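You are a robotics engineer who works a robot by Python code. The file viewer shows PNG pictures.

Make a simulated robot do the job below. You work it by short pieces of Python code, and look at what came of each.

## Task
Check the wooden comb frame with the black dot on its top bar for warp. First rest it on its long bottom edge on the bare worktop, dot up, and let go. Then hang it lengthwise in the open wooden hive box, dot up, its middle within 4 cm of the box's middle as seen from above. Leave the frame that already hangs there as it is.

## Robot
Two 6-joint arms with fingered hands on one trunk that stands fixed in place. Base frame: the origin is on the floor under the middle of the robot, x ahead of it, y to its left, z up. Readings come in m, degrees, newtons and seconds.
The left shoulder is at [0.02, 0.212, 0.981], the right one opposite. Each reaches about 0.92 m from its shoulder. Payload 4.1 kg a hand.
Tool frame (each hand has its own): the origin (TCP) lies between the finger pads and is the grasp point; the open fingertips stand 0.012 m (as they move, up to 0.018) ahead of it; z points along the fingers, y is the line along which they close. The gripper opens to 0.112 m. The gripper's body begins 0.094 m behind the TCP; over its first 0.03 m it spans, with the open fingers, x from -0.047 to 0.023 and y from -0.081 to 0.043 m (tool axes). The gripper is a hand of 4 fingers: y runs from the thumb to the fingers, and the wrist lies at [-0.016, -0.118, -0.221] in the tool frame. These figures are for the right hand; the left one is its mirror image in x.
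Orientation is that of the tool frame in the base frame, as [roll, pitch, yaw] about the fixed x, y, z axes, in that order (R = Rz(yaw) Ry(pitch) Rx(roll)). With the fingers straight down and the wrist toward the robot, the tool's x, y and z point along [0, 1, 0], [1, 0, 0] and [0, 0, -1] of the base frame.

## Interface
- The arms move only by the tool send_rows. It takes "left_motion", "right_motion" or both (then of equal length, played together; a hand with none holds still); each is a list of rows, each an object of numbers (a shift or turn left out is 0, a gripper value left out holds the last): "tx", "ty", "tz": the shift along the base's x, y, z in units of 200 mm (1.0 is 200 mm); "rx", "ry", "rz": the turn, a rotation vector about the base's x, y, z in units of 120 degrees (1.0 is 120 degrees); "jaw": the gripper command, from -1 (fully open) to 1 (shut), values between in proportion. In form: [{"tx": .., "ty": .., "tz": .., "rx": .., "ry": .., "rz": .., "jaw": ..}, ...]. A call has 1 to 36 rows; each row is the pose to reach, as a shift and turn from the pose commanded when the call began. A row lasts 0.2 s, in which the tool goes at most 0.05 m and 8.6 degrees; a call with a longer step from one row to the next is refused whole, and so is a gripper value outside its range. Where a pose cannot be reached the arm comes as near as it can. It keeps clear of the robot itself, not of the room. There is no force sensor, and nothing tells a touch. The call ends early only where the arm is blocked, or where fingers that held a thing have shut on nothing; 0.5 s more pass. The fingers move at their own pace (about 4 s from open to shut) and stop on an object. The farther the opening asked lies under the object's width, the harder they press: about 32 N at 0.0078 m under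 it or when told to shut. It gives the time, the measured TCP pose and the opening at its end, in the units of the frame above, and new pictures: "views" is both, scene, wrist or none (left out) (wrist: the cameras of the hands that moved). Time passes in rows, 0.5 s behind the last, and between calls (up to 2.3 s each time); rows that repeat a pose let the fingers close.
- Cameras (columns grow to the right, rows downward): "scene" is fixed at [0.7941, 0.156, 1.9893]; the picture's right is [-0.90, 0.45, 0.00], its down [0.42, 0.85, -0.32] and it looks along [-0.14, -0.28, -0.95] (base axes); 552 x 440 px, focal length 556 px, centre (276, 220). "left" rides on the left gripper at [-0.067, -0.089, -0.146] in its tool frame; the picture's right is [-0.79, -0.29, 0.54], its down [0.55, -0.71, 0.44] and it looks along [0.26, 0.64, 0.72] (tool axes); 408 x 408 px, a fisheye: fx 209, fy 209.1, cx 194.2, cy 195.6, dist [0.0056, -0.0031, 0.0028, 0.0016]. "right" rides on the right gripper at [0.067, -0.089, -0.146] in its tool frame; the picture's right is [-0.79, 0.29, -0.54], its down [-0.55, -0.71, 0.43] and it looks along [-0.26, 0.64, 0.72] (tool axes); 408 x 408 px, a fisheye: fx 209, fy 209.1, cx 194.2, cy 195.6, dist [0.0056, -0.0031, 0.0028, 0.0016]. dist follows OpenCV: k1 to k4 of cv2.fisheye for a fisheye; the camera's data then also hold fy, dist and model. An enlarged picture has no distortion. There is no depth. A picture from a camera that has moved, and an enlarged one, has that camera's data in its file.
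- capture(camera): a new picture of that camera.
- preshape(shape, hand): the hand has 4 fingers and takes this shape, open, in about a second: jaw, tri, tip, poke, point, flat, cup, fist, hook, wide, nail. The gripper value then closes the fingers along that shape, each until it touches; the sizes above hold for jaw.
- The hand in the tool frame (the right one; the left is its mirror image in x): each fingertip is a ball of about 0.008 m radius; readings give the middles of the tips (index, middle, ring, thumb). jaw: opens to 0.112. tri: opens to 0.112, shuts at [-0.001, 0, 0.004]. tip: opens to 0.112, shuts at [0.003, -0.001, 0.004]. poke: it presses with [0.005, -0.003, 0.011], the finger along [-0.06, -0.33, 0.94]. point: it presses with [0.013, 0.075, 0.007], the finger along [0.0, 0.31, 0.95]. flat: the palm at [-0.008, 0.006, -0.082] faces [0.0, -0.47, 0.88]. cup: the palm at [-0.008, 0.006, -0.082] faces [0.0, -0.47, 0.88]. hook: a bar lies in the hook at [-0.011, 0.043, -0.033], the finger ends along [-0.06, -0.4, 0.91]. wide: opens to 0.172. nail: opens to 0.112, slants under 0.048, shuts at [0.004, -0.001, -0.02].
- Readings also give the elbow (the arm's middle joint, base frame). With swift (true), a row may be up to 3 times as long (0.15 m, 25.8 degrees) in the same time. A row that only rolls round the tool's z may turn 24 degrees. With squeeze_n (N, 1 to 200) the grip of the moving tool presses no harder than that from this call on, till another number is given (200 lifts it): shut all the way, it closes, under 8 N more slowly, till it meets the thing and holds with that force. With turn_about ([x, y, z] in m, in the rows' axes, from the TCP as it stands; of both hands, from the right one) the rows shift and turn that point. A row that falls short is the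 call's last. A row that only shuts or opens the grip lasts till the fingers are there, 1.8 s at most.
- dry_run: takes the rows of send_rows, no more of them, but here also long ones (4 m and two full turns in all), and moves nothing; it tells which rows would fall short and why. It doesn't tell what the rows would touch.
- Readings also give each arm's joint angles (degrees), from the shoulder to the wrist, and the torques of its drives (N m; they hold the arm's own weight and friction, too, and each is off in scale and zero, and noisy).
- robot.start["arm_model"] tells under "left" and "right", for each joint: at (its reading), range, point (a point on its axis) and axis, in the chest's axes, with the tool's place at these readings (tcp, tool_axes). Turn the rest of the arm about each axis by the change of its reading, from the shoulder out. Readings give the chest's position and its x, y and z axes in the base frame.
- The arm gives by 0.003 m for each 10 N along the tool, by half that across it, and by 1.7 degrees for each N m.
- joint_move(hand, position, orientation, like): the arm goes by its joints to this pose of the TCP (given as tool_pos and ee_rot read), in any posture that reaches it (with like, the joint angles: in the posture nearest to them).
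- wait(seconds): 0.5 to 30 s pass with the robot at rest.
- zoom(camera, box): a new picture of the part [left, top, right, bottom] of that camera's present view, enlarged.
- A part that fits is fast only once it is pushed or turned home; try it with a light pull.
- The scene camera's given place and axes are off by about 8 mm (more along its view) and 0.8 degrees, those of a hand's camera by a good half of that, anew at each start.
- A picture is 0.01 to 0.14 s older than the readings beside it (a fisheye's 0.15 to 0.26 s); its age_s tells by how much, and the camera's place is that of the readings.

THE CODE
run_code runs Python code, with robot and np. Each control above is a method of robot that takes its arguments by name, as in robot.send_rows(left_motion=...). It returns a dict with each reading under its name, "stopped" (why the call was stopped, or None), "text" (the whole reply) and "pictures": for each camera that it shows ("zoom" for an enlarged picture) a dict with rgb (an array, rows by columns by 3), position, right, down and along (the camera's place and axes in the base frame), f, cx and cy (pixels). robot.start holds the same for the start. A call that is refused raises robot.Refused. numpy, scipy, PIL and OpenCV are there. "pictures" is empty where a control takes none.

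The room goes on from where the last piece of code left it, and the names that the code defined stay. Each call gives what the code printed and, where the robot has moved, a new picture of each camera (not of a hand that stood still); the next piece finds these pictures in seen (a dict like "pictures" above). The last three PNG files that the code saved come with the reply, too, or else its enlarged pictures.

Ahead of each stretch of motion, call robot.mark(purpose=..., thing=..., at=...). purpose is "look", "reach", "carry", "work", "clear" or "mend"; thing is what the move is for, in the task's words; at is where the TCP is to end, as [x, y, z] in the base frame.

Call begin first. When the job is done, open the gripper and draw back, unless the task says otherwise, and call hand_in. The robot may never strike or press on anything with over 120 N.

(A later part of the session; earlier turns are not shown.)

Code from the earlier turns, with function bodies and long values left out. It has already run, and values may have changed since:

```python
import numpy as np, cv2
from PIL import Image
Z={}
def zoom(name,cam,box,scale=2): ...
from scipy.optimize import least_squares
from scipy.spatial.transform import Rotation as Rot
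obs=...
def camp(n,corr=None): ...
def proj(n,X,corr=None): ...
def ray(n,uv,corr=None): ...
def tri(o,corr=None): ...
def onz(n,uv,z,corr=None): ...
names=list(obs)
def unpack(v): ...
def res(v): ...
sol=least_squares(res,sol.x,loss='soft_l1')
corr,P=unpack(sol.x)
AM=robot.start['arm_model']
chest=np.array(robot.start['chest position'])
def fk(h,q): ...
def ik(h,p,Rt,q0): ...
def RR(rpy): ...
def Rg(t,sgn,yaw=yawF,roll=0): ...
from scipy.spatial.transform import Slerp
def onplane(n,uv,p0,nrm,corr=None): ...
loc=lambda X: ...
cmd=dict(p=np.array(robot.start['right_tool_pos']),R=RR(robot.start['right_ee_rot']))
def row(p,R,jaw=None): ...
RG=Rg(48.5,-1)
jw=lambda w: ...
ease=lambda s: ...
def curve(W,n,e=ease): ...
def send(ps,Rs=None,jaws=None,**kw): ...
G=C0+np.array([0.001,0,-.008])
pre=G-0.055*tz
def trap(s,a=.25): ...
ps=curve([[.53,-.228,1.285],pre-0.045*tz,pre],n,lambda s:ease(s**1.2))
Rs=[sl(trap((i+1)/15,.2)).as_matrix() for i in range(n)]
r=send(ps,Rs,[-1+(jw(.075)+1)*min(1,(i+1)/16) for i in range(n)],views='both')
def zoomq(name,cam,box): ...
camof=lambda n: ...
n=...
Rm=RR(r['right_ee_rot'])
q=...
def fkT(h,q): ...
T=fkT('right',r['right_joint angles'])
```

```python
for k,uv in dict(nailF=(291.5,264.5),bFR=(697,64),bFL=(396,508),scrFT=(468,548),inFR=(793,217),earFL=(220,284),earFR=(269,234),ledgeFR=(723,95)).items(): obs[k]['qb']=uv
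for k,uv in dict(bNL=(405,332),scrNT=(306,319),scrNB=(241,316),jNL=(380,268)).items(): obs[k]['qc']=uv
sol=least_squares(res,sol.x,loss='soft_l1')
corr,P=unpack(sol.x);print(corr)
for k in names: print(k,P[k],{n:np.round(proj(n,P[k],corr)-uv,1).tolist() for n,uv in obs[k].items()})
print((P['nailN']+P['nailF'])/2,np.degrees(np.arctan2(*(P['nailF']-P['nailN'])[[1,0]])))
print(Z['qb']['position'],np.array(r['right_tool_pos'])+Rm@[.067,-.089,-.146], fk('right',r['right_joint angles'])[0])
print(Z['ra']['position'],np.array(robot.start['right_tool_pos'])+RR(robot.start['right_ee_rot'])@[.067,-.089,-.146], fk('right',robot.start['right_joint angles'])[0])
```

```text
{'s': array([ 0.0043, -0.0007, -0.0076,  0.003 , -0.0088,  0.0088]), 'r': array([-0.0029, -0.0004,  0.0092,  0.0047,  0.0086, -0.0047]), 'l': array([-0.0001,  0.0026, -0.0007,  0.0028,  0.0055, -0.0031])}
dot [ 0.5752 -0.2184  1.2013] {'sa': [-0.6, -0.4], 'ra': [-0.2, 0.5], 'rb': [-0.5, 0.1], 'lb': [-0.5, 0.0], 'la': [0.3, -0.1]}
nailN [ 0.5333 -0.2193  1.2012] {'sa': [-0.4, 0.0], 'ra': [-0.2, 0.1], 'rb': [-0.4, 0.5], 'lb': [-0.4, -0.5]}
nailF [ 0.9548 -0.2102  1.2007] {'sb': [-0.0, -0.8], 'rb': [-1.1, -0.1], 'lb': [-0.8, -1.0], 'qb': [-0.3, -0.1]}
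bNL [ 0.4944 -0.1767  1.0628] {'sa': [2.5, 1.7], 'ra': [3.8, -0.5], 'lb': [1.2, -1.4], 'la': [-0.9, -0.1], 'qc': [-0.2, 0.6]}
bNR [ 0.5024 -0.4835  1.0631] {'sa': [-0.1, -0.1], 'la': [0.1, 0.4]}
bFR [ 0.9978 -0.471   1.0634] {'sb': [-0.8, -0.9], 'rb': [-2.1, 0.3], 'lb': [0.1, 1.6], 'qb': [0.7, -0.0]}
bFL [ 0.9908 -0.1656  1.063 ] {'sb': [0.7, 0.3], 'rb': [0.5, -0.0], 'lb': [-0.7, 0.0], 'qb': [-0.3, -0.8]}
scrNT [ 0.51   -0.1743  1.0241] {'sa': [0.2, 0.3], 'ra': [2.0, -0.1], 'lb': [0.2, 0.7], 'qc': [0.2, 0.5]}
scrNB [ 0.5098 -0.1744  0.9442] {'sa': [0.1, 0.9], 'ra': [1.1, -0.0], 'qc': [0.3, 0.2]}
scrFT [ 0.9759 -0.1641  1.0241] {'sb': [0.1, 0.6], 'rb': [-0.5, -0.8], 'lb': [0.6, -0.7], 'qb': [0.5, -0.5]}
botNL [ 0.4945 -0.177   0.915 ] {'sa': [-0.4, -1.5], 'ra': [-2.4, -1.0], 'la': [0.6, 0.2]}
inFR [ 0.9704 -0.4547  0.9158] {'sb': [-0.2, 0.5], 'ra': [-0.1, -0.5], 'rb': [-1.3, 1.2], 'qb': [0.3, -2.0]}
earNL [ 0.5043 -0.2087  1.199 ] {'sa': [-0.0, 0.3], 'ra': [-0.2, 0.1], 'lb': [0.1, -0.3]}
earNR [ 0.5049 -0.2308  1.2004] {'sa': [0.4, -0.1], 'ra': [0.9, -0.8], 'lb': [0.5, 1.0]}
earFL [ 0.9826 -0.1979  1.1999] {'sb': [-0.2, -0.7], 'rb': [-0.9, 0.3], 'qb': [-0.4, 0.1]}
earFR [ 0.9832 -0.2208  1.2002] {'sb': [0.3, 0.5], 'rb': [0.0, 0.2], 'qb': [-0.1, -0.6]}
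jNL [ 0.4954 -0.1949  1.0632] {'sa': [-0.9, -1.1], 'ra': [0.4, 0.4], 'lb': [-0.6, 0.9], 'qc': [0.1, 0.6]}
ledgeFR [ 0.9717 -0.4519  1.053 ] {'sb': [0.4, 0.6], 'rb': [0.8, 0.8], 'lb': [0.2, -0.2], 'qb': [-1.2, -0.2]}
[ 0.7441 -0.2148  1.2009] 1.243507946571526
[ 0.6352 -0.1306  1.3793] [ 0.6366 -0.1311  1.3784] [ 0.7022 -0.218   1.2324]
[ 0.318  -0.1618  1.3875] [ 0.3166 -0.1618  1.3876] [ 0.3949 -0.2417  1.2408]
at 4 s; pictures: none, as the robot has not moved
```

```python
cmd['p']=cmd['p']+np.array([.001,-.0007,-.0008])
G=np.array([.744,-.2153,1.194])
robot.mark(purpose='reach',thing='comb frame with the black dot',at=G.tolist())
ps=curve([G],6)+[G,G]
r=send(ps,jaws=[jw(w) for w in (.071,.066,.061,.056,.051,.046)]+[1,1],views='both')
zoom('qd','right',[35,130,300,340]);zoom('sf','scene',[30,40,350,295])
```

```text
stopped None
clock: 7.9
right_tool_pos: [0.7442, -0.2163, 1.1952]
right_ee_rot: [179.6, -48.4, 1.5]
right_grip_width: 0.0159
right_shape: jaw
right_fingertips: [[0.0074, 0.0147, 0.0037], [-0.0108, 0.0165, 0.0045], [-0.0302, 0.0176, 0.0001], [0.0, -0.0175, 0.0035]]
right_joint angles: [-24.0, 48.0, 0.0, 48.0, -74.0, 73.4, 138.0]
right_joint torques: [-8.16, -18.44, -0.35, -6.07, -1.59, -0.66, 0.05]
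right_elbow: [0.2955, -0.1747, 1.2324]
right joints allow a turn about the tool's z of: [0.0, -80.0]
cmd [ 0.744  -0.2153  1.194 ] rot err [-0.2676  0.0938  0.0409]
at 8 s; pictures: scene, right, qd.png, sf.png
```

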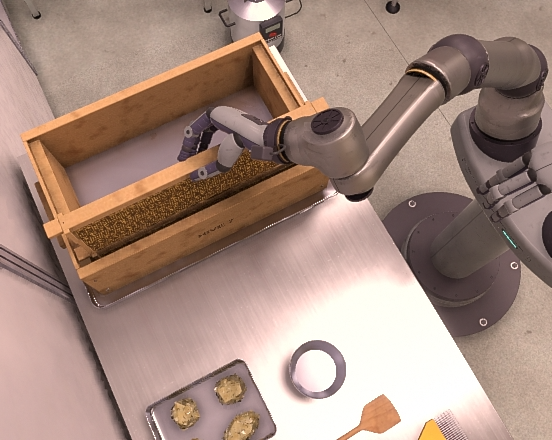

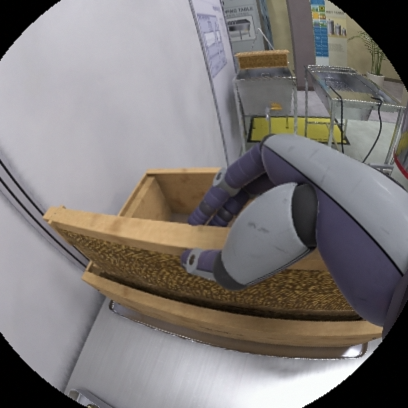

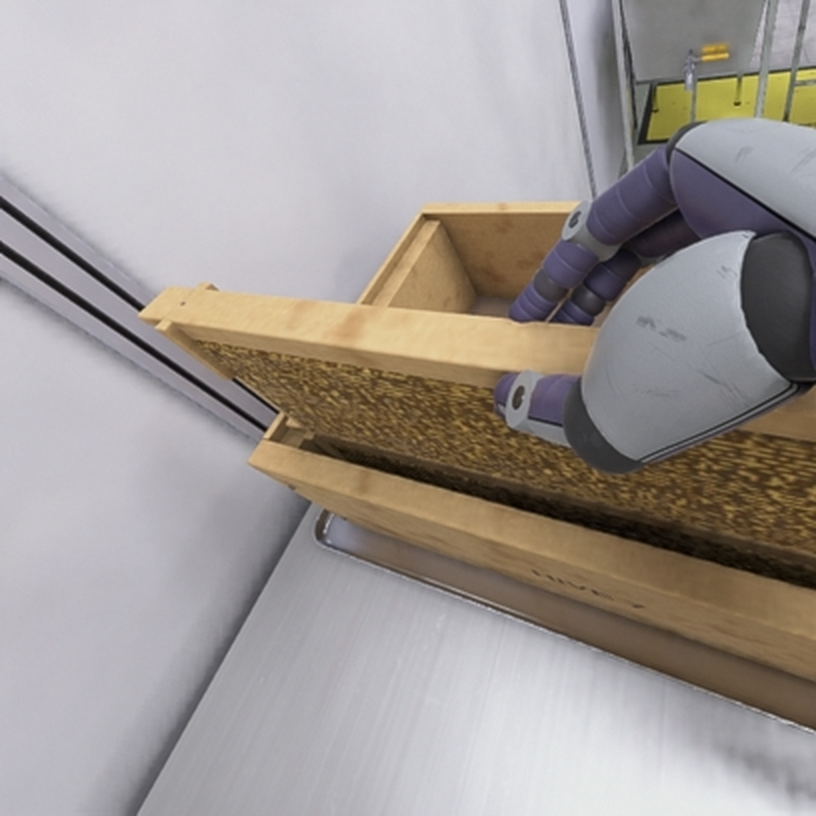

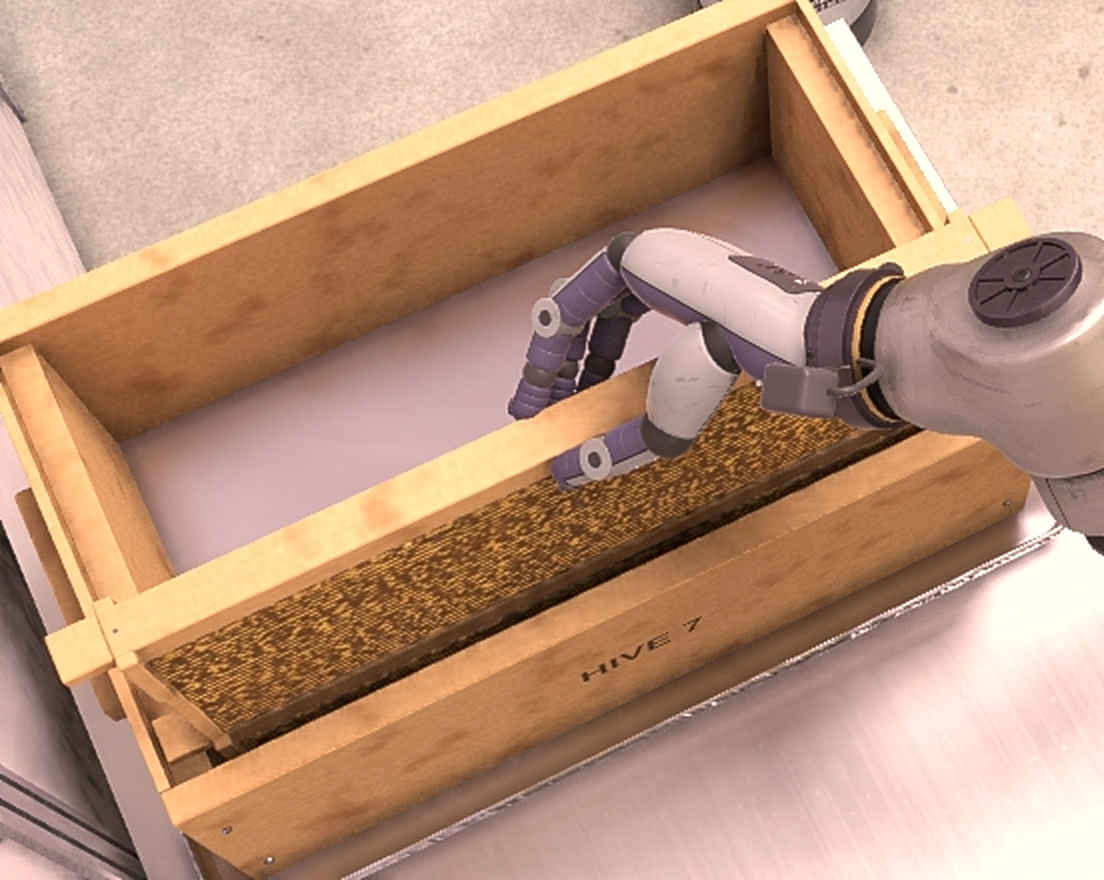

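```python
zoom('qe','right',[165,190,255,285]);zoom('sg','scene',[160,125,235,190]);zoom('qf','right',[35,160,175,320])
Rm=RR(r['right_ee_rot'])
for t in r['right_fingertips']:
    X=np.array(r['right_tool_pos'])+Rm@t;print('tip',X,proj('sg',X,corr),proj('qe',X,corr),proj('qe',X))
for k in names:
    uv=proj('qf',P[k],corr)
    if (uv>0).all() and (uv<816).all(): print(k,uv.round(1))
```

```text
tip [ 0.7522 -0.2308  1.1983] [354.6864 444.4619] [281.4796 247.538 ] [241.461  241.7438]
tip [ 0.7407 -0.2329  1.1842] [454.9607 441.6419] [408.5824 319.6407] [363.1249 311.4016]
tip [ 0.7246 -0.2344  1.1726] [587.2708 418.4981] [563.0175 384.589 ] [510.371  374.0501]
tip [ 0.7465 -0.1988  1.1928] [517.0984 673.504 ] [249.7836 543.0584] [207.3745 520.4034]
nailF [280.3 233.8]
bFR [693.3  63.8]
bFL [389.6 506.4]
scrFT [465.4 550.2]
inFR [785.1 221.7]
earFL [201.9 255.9]
earFR [256.1 204.2]
ledgeFR [718.6  93.9]
at 8 s; pictures: qe.png, sg.png, qf.png
```

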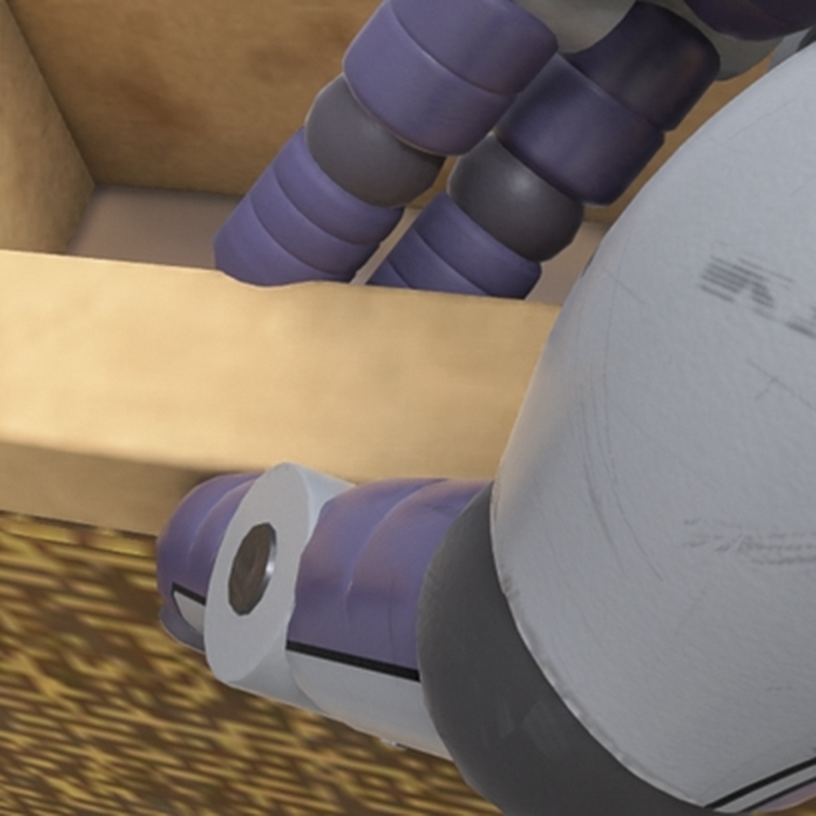

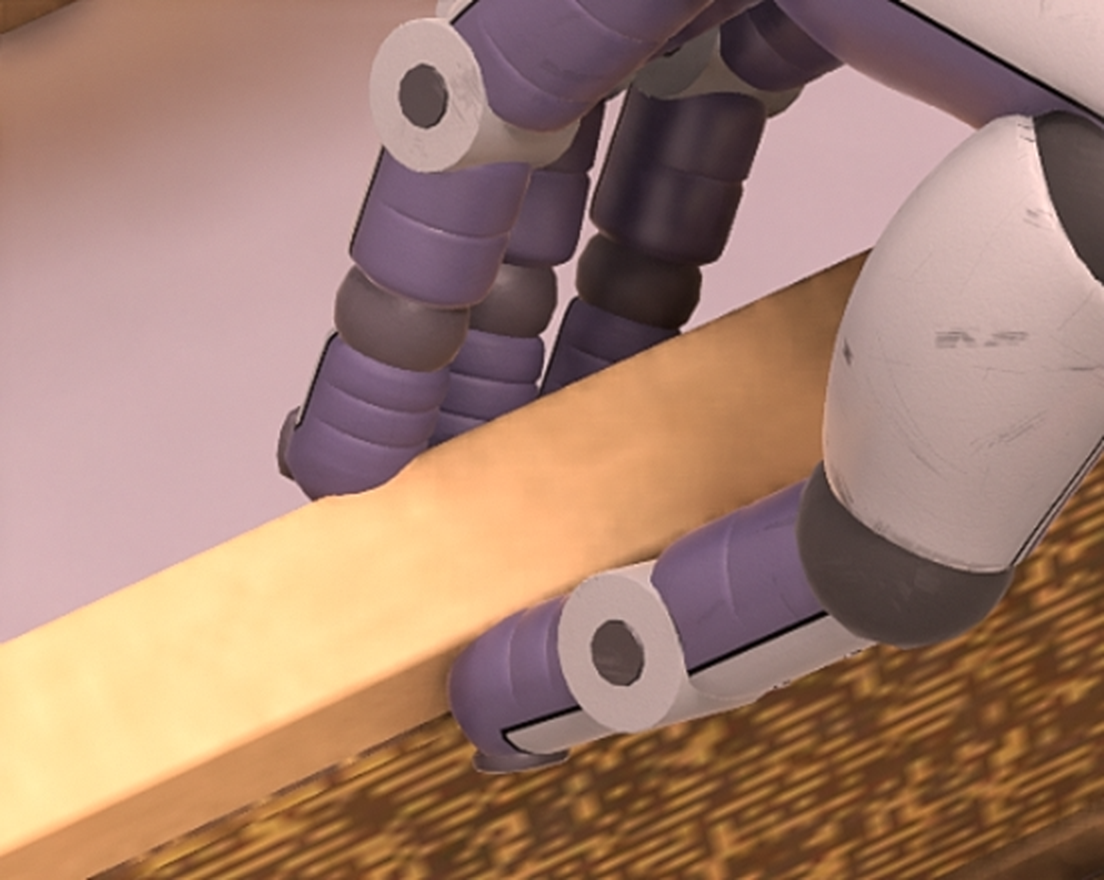

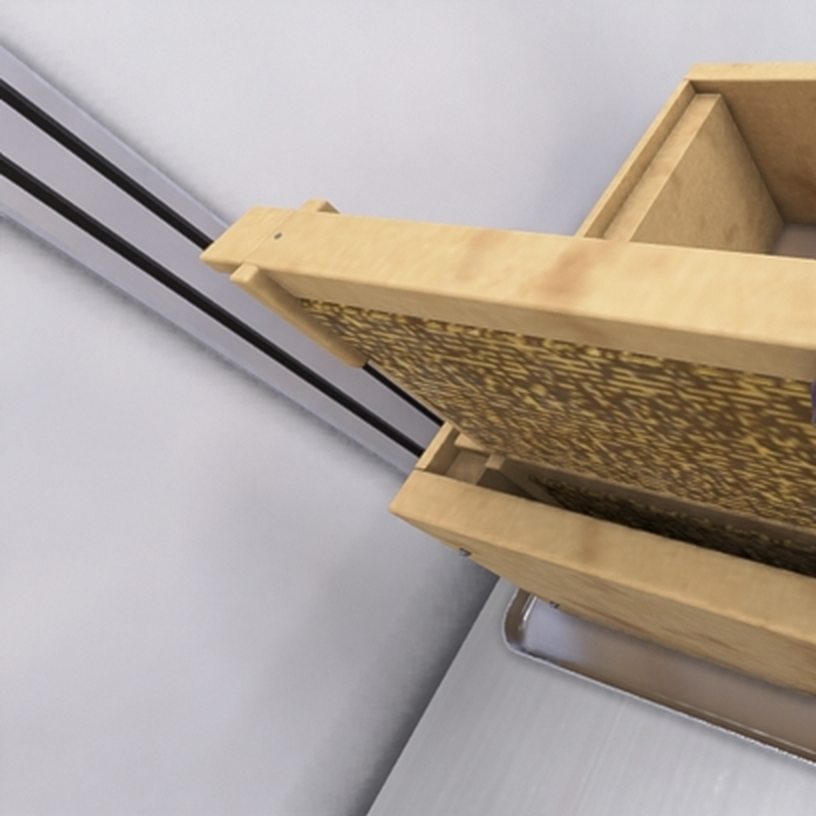

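```python
r_g=r
robot.mark(purpose='carry',thing='comb frame with the black dot',at=[.735,-.065,1.045])
r=send(curve([G+[-.002,0,.022]],5),views='both')
zoom('qg','right',[165,190,255,285]);zoom('qh','right',[35,160,175,320]);zoom('le','left',[170,25,330,175])
```

```text
stopped None
clock: 9.3
right_tool_pos: [0.7425, -0.2144, 1.217]
right_ee_rot: [179.9, -48.5, 1.3]
right_grip_width: 0.015
right_shape: jaw
right_fingertips: [[0.0074, 0.0147, 0.0037], [-0.0108, 0.0159, 0.0048], [-0.0299, 0.0161, -0.0005], [0.0006, -0.0189, 0.0026]]
right_joint angles: [-25.1, 51.4, 0.0, 36.6, -71.9, 76.8, 130.6]
right_joint torques: [-8.46, -20.41, -0.39, -7.4, -2.59, -0.82, 0.05]
right_elbow: [0.3038, -0.1578, 1.2182]
right joints allow a turn about the tool's z of: [0.0, -90.0]
cmd [ 0.742  -0.2153  1.216 ] rot err [-0.0662 -0.0014  0.0653]
at 9 s; pictures: scene, right, qg.png, qh.png, le.png
```

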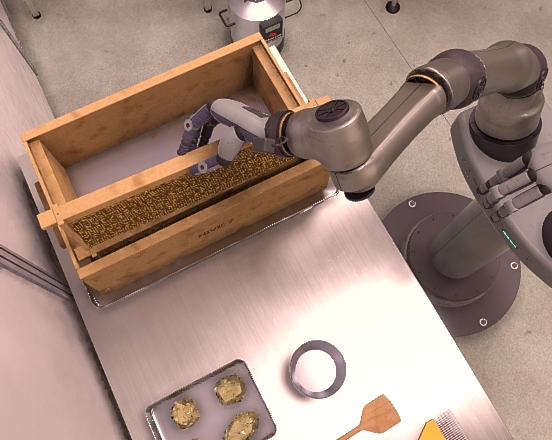

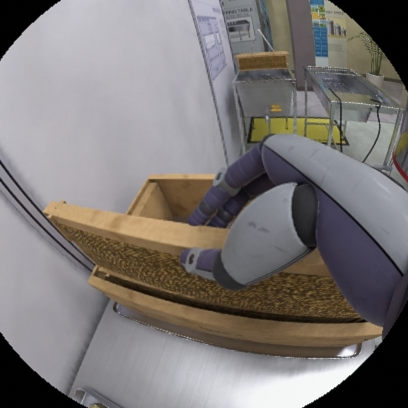

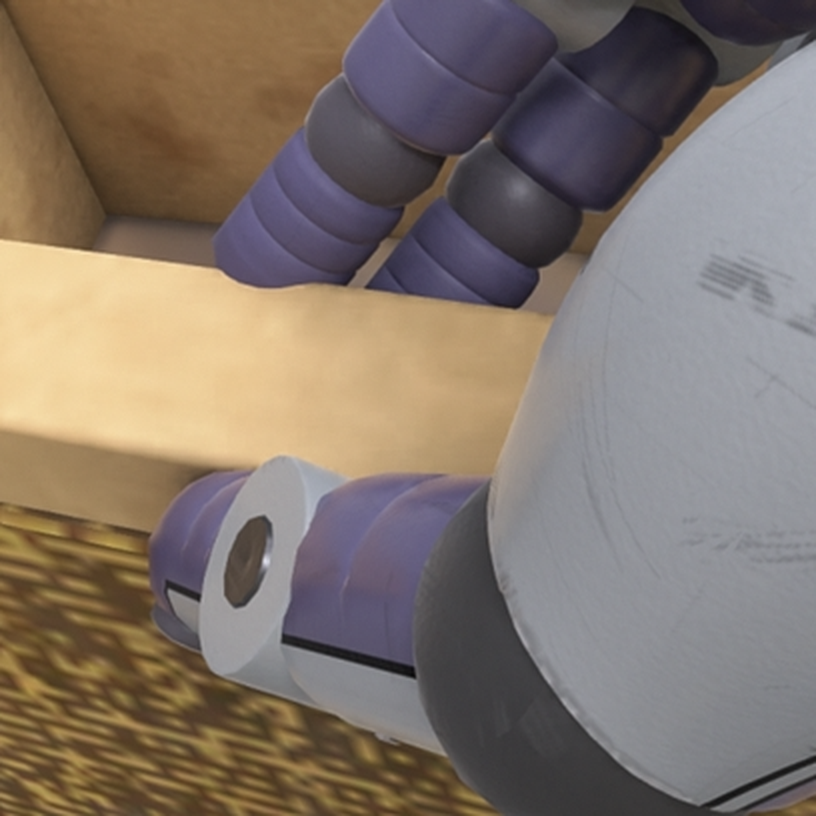

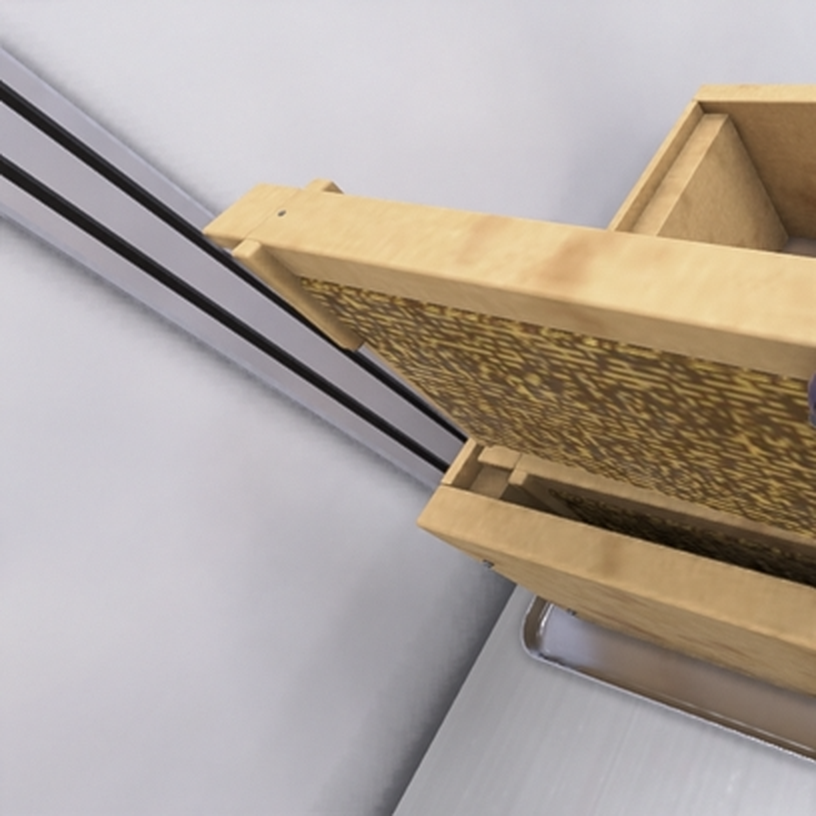

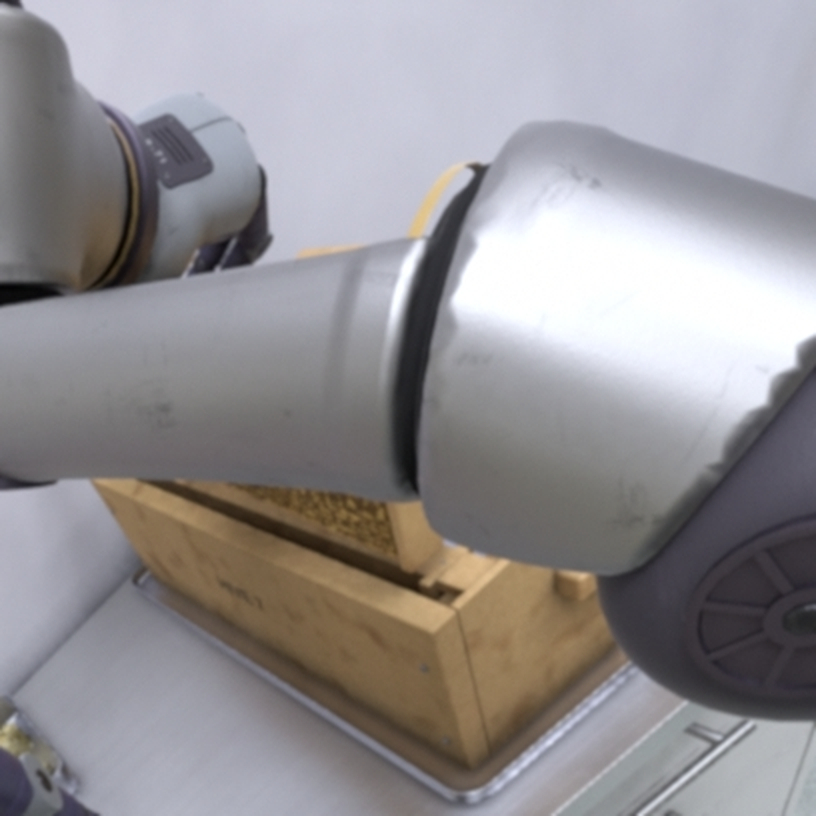

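```python
yawF=np.arctan2(*(P['nailF']-P['nailN'])[[1,0]]);ax=np.array([np.cos(yawF),np.sin(yawF),0]);ay=np.array([-ax[1],ax[0],0]);C0=(P['nailN']+P['nailF'])/2
M={k:loc(P[k]) for k in('dot','nailN','nailF','earNL','earNR','earFL','earFR')}
M['wNL']=loc(tri(dict(ra=(415,310),lb=(570,512)),corr))
M['botNL']=loc(tri(dict(ra=(345,432),lb=(620,671),sa=(601,588)),corr))
M['botNR']=loc(tri(dict(ra=(394,454),lb=(671,631)),corr))
M['wFL']=loc(tri(dict(qb=(357,379),qf=(349,366),sb=(349,558)),corr))
M['tFL']=loc(tri(dict(qb=(249,305),qf=(230,277),sb=(290,510)),corr))
M['tFR']=loc(tri(dict(qb=(320,229),qf=(311,199),sb=(259,426)),corr))
for k,v in M.items():print(k,v)
zoom('sh','scene',[25,190,125,280]);zoom('si','scene',[270,80,350,150]);zoom('lf','left',[260,85,320,135])
```

```text
dot [-0.1689  0.      0.0003]
nailN [-0.2108 -0.      0.0002]
nailF [ 0.2108 -0.     -0.0002]
earNL [-0.2396  0.0113 -0.0019]
earNR [-0.2395 -0.0109 -0.0006]
earFL [ 0.2388  0.0116 -0.0011]
earFR [ 0.2389 -0.0112 -0.0007]
wNL [-0.2148  0.0168 -0.0555]
botNL [-0.2149  0.0123 -0.1396]
botNR [-0.2194 -0.0097 -0.1358]
wFL [ 0.2145  0.0177 -0.0547]
tFL [ 0.2157  0.0167 -0.0014]
tFR [ 0.2145 -0.016  -0.0009]
at 9 s; pictures: sh.png, si.png, lf.png
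```

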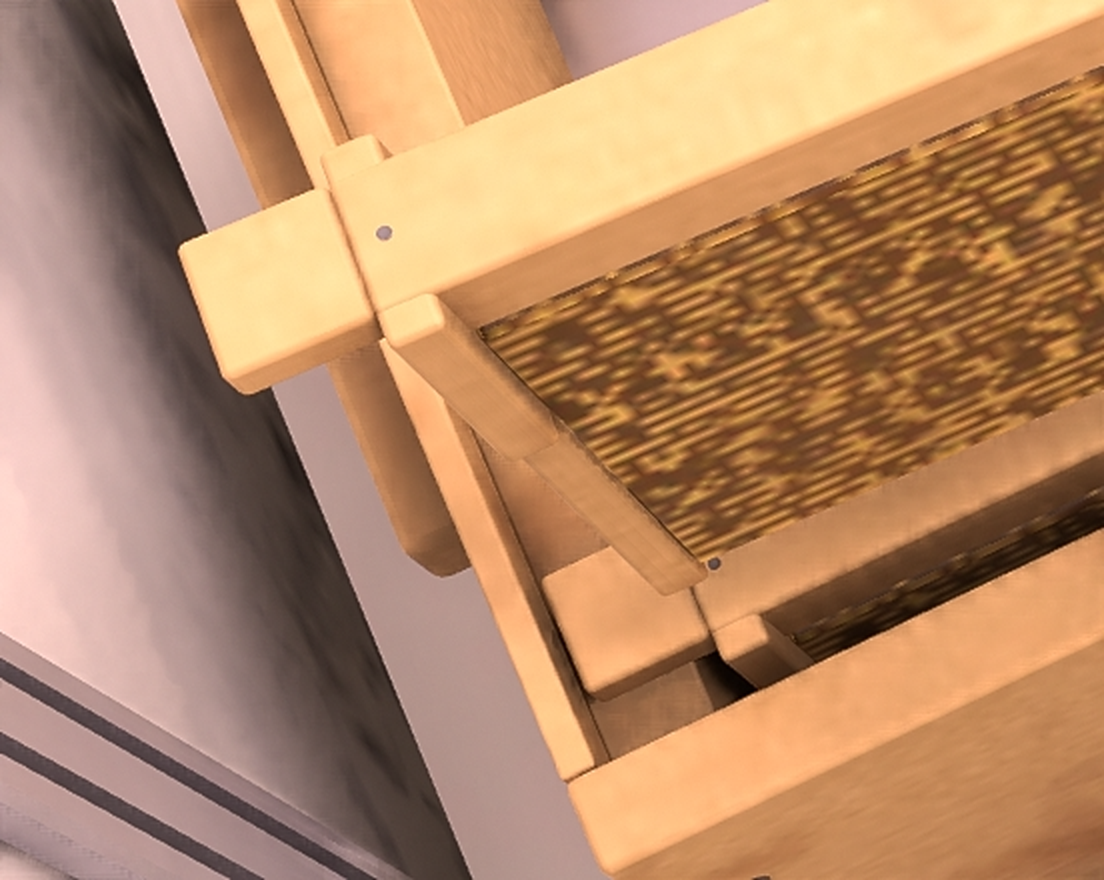

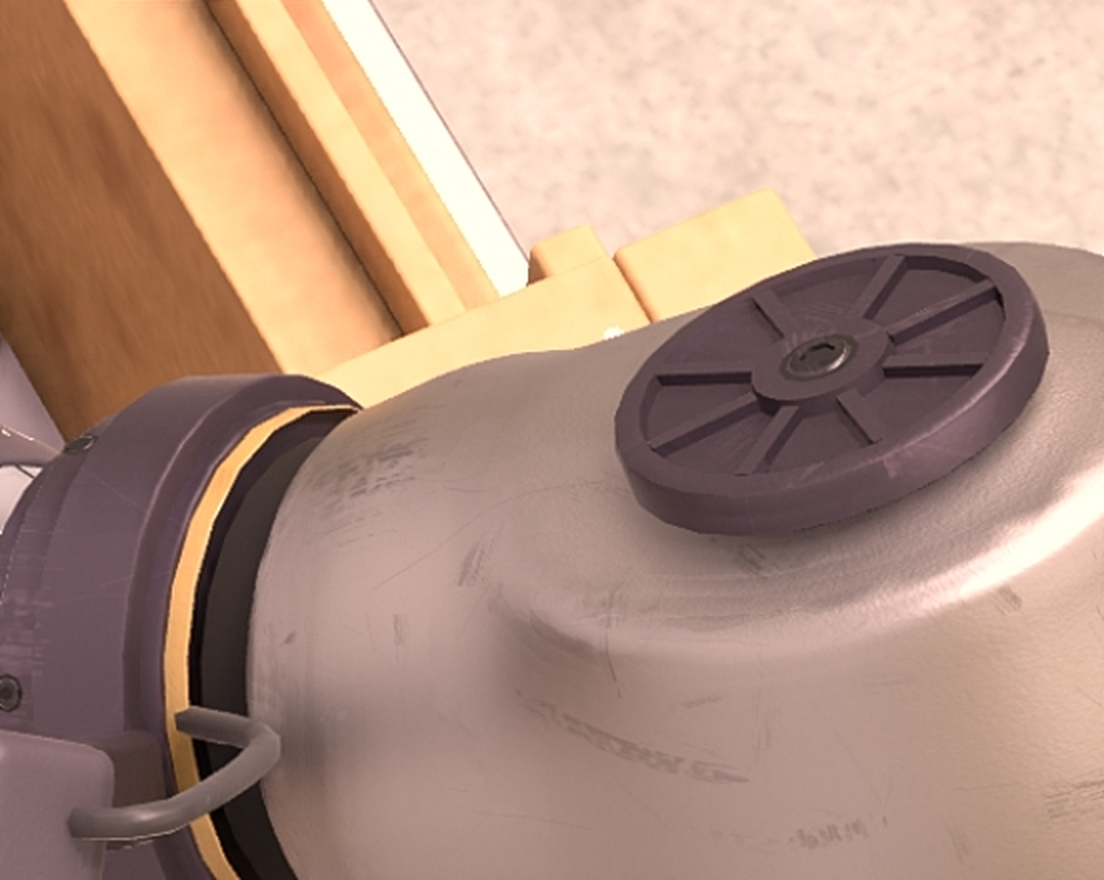

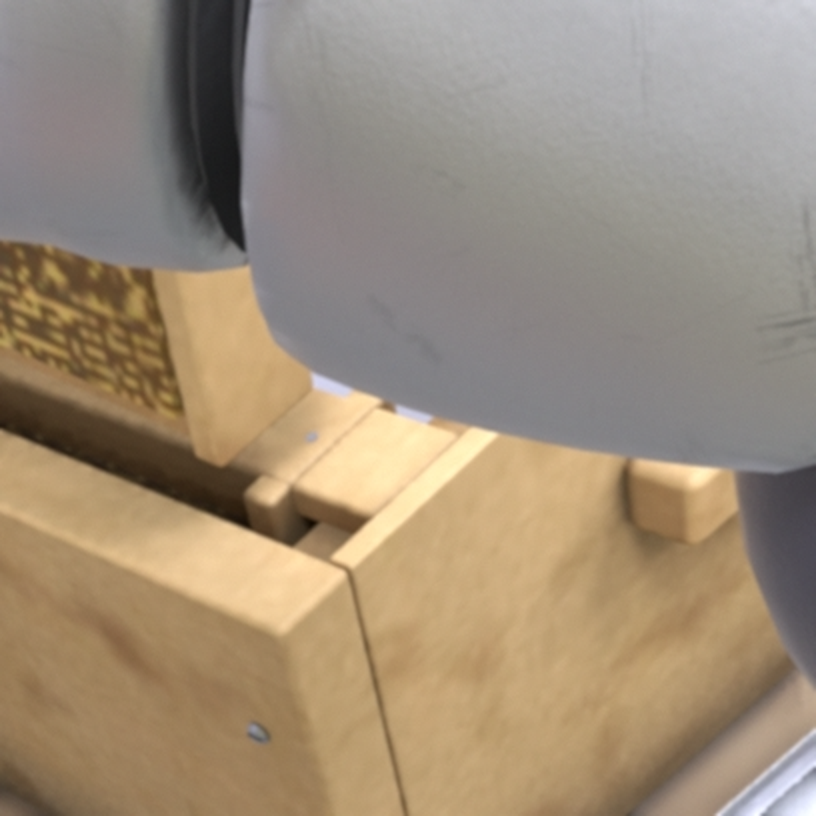

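```python
M['botNL']=np.array([-.2152,.012,-.1385]);M['botFL']=np.array([.2152,.012,-.1385]);M['botNR']=np.array([-.2152,-.012,-.1385]);M['botFR']=np.array([.2152,-.012,-.1385])
M['tNR']=M['tFR']*[-1,1,1];M['tNL']=M['tFL']*[-1,1,1]
def fit(o,c0):
    def f(v):
        R=Rot.from_euler('xyz',v[3:],degrees=True).as_matrix();out=[]
        for n,k,uv in o:
            X=v[:3]+R@M[k];c,d=ray(n,uv,corr);out+=list(np.cross(X-c,d)*1000)
        return np.array(out)
    s=least_squares(f,np.r_[c0,0,0,1.2],loss='soft_l1',x_scale=[.001]*3+[.3]*3)
    print('centre',s.x[:3],'rpy',s.x[3:].round(2),'res mm',np.linalg.norm(s.fun.reshape(-1,3),axis=1).round(1))
    R=Rot.from_euler('xyz',s.x[3:],degrees=True).as_matrix()
    for k in('botNL','botNR','botFL','botFR'):print(k,s.x[:3]+R@M[k])
    return s.x[:3],R
Fc,FR=fit([('sh','nailF',(384,233)),('sh','earFR',(179,245)),('sh','earFL',(224,378)),('sh','botFL',(664,596)),('sh','wFL',(510,461)),('si','earNR',(771,187)),('si','nailN',(613,334)),('si','tNR',(589,223)),('lf','botNL',(223,467)),('lf','botNR',(313,387)),('qh','nailF',(282,213.5)),('qh','earFL',(203,234)),('qh','earFR',(259,183)),('qh','wFL',(345,350))],cmd['p'])
```

```text
centre [ 0.7411 -0.2137  1.2217] rpy [ 2.27 -1.54 -0.2 ] res mm [0.7 0.4 1.  0.2 1.4 0.3 0.3 1.7 0.8 0.5 0.4 0.3 0.6 0.6]
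botNL [ 0.5297 -0.1954  1.0781]
botNR [ 0.5297 -0.2194  1.0771]
botFL [ 0.96   -0.1969  1.0896]
botFR [ 0.9599 -0.2209  1.0887]
at 9 s; pictures: none, as the robot has not moved
```

```python
print('corner',tri(dict(sa=(435,95),la=(513,568)),corr))
def lineplane(n,a,b):
    c,d1=ray(n,a,corr);_,d2=ray(n,b,corr);nn=np.cross(d1,d2);return c,nn/np.linalg.norm(nn)
c,nn=lineplane('sb',(78,170),(368,880))
for n,uv in [('qb',(368,815)),('qb',(503,572)),('rb',(0,341)),('rb',(178,457)),('lb',(62,815)),('lb',(200,673))]:print('back',onplane(n,uv,c,nn,corr))
c,nn=lineplane('sa',(640,433),(908,880))
for n,uv in [('qc',(388,333)),('qc',(556,815)),('ra',(0,700)),('rc',(0,643)),('rc',(400,757))]:print('front',onplane(n,uv,c,nn,corr))
dR=RR([0,0,-.2])@FR.T
R1=dR@cmd['R']
n=18
ps=curve([[.728,-.185,1.22],[.716,-.125,1.217],[.722,-.085,1.17],[.733,-.067,1.10],[.735,-.065,1.06]],n)
sl=Slerp([0,1],Rot.from_matrix([cmd['R'],R1]));Rs=[sl(ease((i+1)/5)).as_matrix() for i in range(n)]
print(np.array(ps))
print(robot.dry_run(right_motion=[row(p,R) for p,R in zip(ps+[[.735,-.065,1.035]],Rs+[R1])])['text'])
```

```text
corner [ 0.4382 -0.5391  0.9118]
back [ 1.0434 -0.0503  0.9113]
back [ 1.0453 -0.1674  0.9144]
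back [ 1.0426 -0.0275  0.9126]
back [ 1.0457 -0.1603  0.912 ]
back [1.0421 0.0371 0.9089]
back [ 1.0459 -0.148   0.9102]
front [ 0.4325 -0.1932  0.9155]
front [ 0.4317 -0.0632  0.9199]
front [ 0.4285 -0.1377  0.9066]
front [0.4217 0.2337 0.9053]
front [ 0.4275 -0.0474  0.9083]
[[ 0.741  -0.2135  1.2164]
 [ 0.738  -0.2081  1.2174]
 [ 0.7335 -0.1993  1.2189]
 [ 0.7286 -0.1869  1.22  ]
 [ 0.7239 -0.1705  1.2198]
 [ 0.7192 -0.1504  1.219 ]
 [ 0.7162 -0.1299  1.2175]
 [ 0.7167 -0.1121  1.2106]
 [ 0.7192 -0.0958  1.1907]
 [ 0.7222 -0.0844  1.1686]
 [ 0.7257 -0.0769  1.148 ]
 [ 0.7295 -0.0712  1.1272]
 [ 0.7323 -0.0678  1.108 ]
 [ 0.7336 -0.0664  1.0916]
 [ 0.7344 -0.0655  1.0782]
 [ 0.7348 -0.0651  1.0682]
 [ 0.735  -0.065   1.0621]
 [ 0.735  -0.065   1.06  ]]
every row is in reach
right fingertips at the last pose, as now bent (base frame): [[0.743, -0.079, 1.038], [0.731, -0.081, 1.025], [0.715, -0.082, 1.014], [0.738, -0.046, 1.033]]
at 9 s; pictures: scene
```

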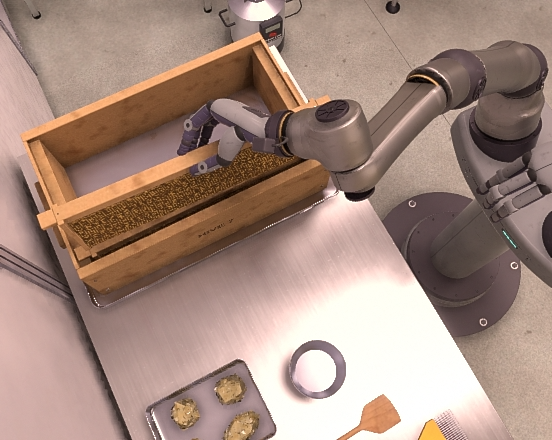

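```python
robot.mark(purpose='carry',thing='comb frame with the black dot',at=[.735,-.065,1.044])
n=20
ps=curve([[.728,-.185,1.22],[.716,-.125,1.217],[.722,-.085,1.17],[.733,-.067,1.10],[.735,-.065,1.059]],n)
Rs=[sl(ease((i+1)/5)).as_matrix() for i in range(n)]
r=send(ps,Rs,views='both')
def fpx(cam,X):
    p=robot.capture(camera=cam)['pictures'][cam];q=np.array([p['right'],p['down'],p['along']])@(np.array(X)-p['position'])
    if cam=='scene': return np.array([p['f']*q[0]/q[2]+p['cx'],p['f']*q[1]/q[2]+p['cy']])
    rr=np.hypot(q[0],q[1]);th=np.arctan2(rr,q[2]);return np.array([p['cx'],p['cy']])+p['f']*th*q[:2]/rr
def zat(name,cam,X,h):
    u=fpx(cam,X);W,H=(552,440) if cam=='scene' else (408,408)
    return zoom(name,cam,[int(max(0,u[0]-h)),int(max(0,u[1]-h)),int(min(W,u[0]+h)),int(min(H,u[1]+h))])
zat('qi','right',[.94,-.065,1.0],55);zat('sj','scene',[.95,-.065,1.0],42);zat('lg','left',[.62,-.065,.98],60)
```

```text
stopped None
clock: 11.7
right_tool_pos: [0.716, -0.1183, 1.2124]
right_ee_rot: [176.5, -46.9, 3.6]
right_grip_width: 0.0145
right_shape: jaw
right_fingertips: [[0.0074, 0.0147, 0.0037], [-0.0108, 0.0159, 0.0048], [-0.0299, 0.0161, -0.0005], [0.0006, -0.0189, 0.0026]]
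right_joint angles: [-33.8, 59.8, 0.0, 26.5, -73.5, 86.8, 129.5]
right_joint torques: [-8.22, -22.06, -0.29, -6.48, -2.59, -0.78, 0.07]
right_elbow: [0.3039, -0.0884, 1.1891]
right hand out of reach, approached as far as the arm can: row 9 (row 9: the arm is stretched; short by 0.009 m and 0.0 degrees)
right joints allow a turn about the tool's z of: [0.0, 0.0]
cmd [ 0.735 -0.065  1.059] rot err [-0.1561 -0.0487 -0.1144]
at 12 s; pictures: scene, right, qi.png, sj.png, lg.png
```

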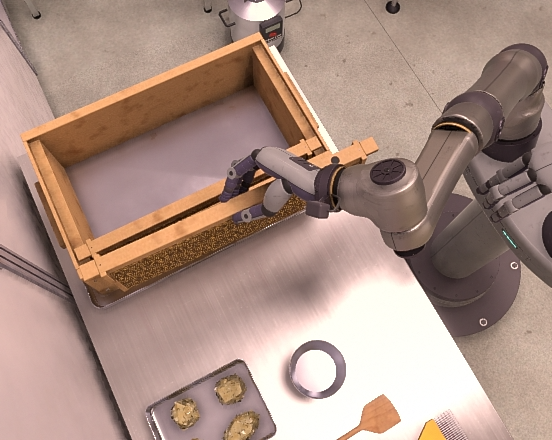

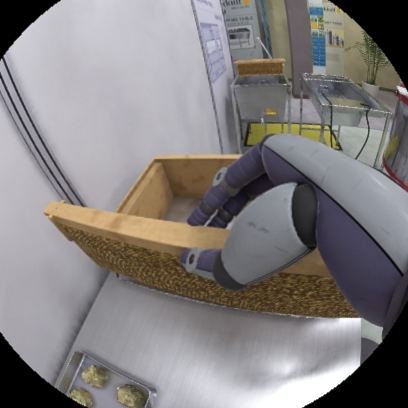

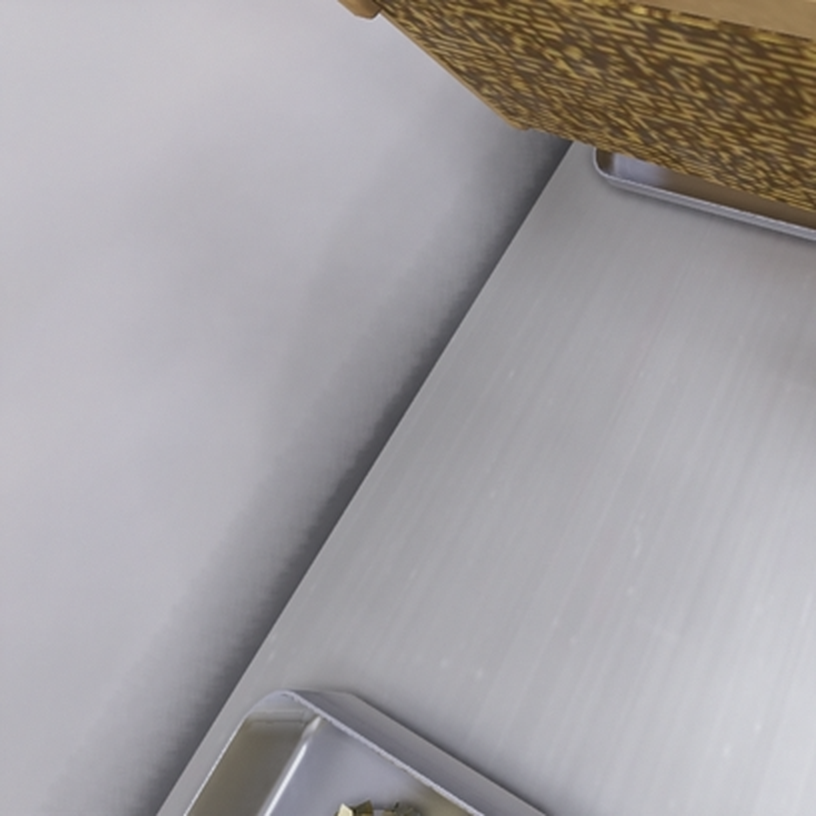

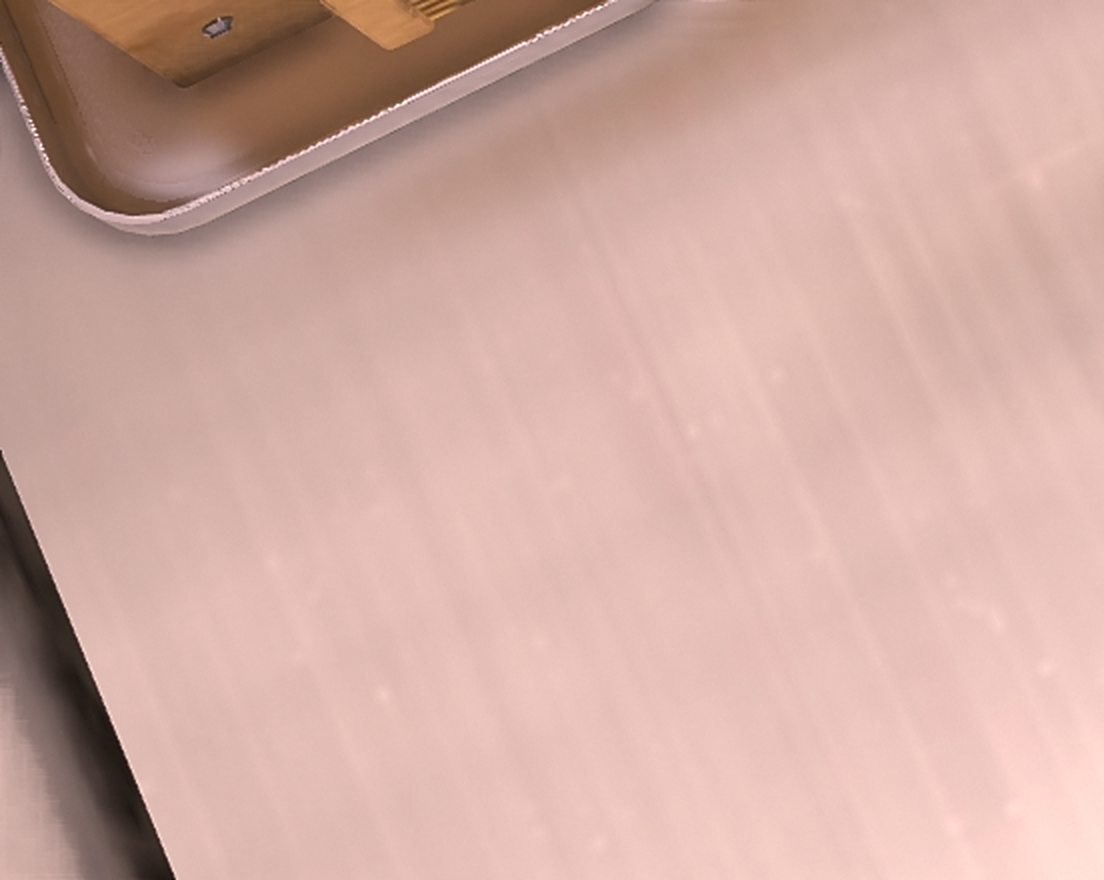

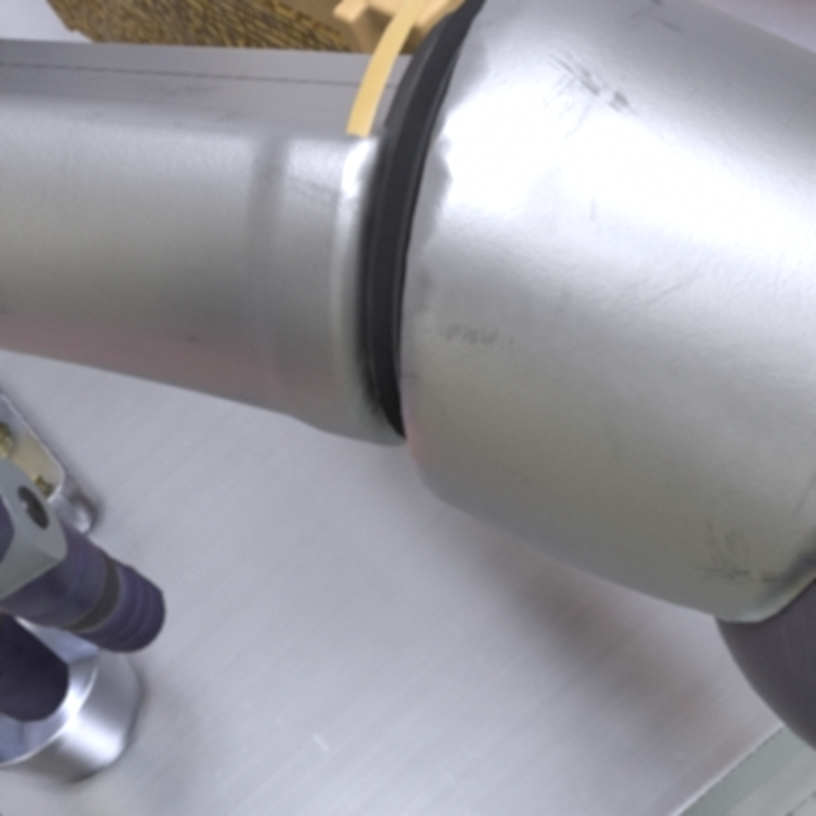

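```python
print(robot.dry_run(right_motion=[dict(tx=0.)])['text'])
print(np.array(r['right_tool_pos'])+np.array(r['right_fingertips'])@RR(r['right_ee_rot']).T)
cmd['p']=np.array(r['right_tool_pos'])
ps=curve([[.717,-.102,1.18],[.729,-.072,1.11],[.735,-.065,1.059]],11)
d=robot.dry_run(right_motion=[row(p,cmd['R']) for p in ps])['text'];print(d)
if d.startswith('every'):
    robot.mark(purpose='carry',thing='comb frame with the black dot',at=[.735,-.065,1.044])
    r=send(ps,views='both')
    zat('qi','right',[.94,-.065,1.0],55);zat('sj','scene',[.95,-.065,1.0],42);zat('sk','scene',[.53,-.065,1.0],42)
```

```text
every row is in reach
right fingertips at the last pose, as now bent (base frame): [[0.724, -0.133, 1.215], [0.712, -0.135, 1.202], [0.696, -0.135, 1.19], [0.718, -0.099, 1.21]]
[[ 0.724  -0.1327  1.2159]
 [ 0.7124 -0.1347  1.2019]
 [ 0.6955 -0.1357  1.1916]
 [ 0.718  -0.0994  1.2103]]
every row is in reach
right fingertips at the last pose, as now bent (base frame): [[0.743, -0.08, 1.061], [0.731, -0.081, 1.048], [0.715, -0.082, 1.037], [0.737, -0.046, 1.056]]
stopped None
clock: 14.3
right_tool_pos: [0.7347, -0.0649, 1.0574]
right_ee_rot: [176.6, -46.9, 3.5]
right_grip_width: 0.0145
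right_shape: jaw
right_fingertips: [[0.0074, 0.0147, 0.0037], [-0.0108, 0.0159, 0.0048], [-0.0299, 0.0161, -0.0005], [0.0006, -0.0189, 0.0026]]
right_joint angles: [-32.1, 58.6, 0.0, 61.5, -78.8, 76.8, 162.2]
right_joint torques: [-8.35, -22.88, -0.36, -7.89, -2.48, 0.32, 0.01]
right_elbow: [0.3011, -0.1021, 1.1971]
right joints allow a turn about the tool's z of: [10.0, -90.0]
cmd [ 0.735 -0.065  1.059] rot err [-0.0879 -0.0444 -0.1414]
at 14 s; pictures: scene, right, qi.png, sj.png, sk.png
```

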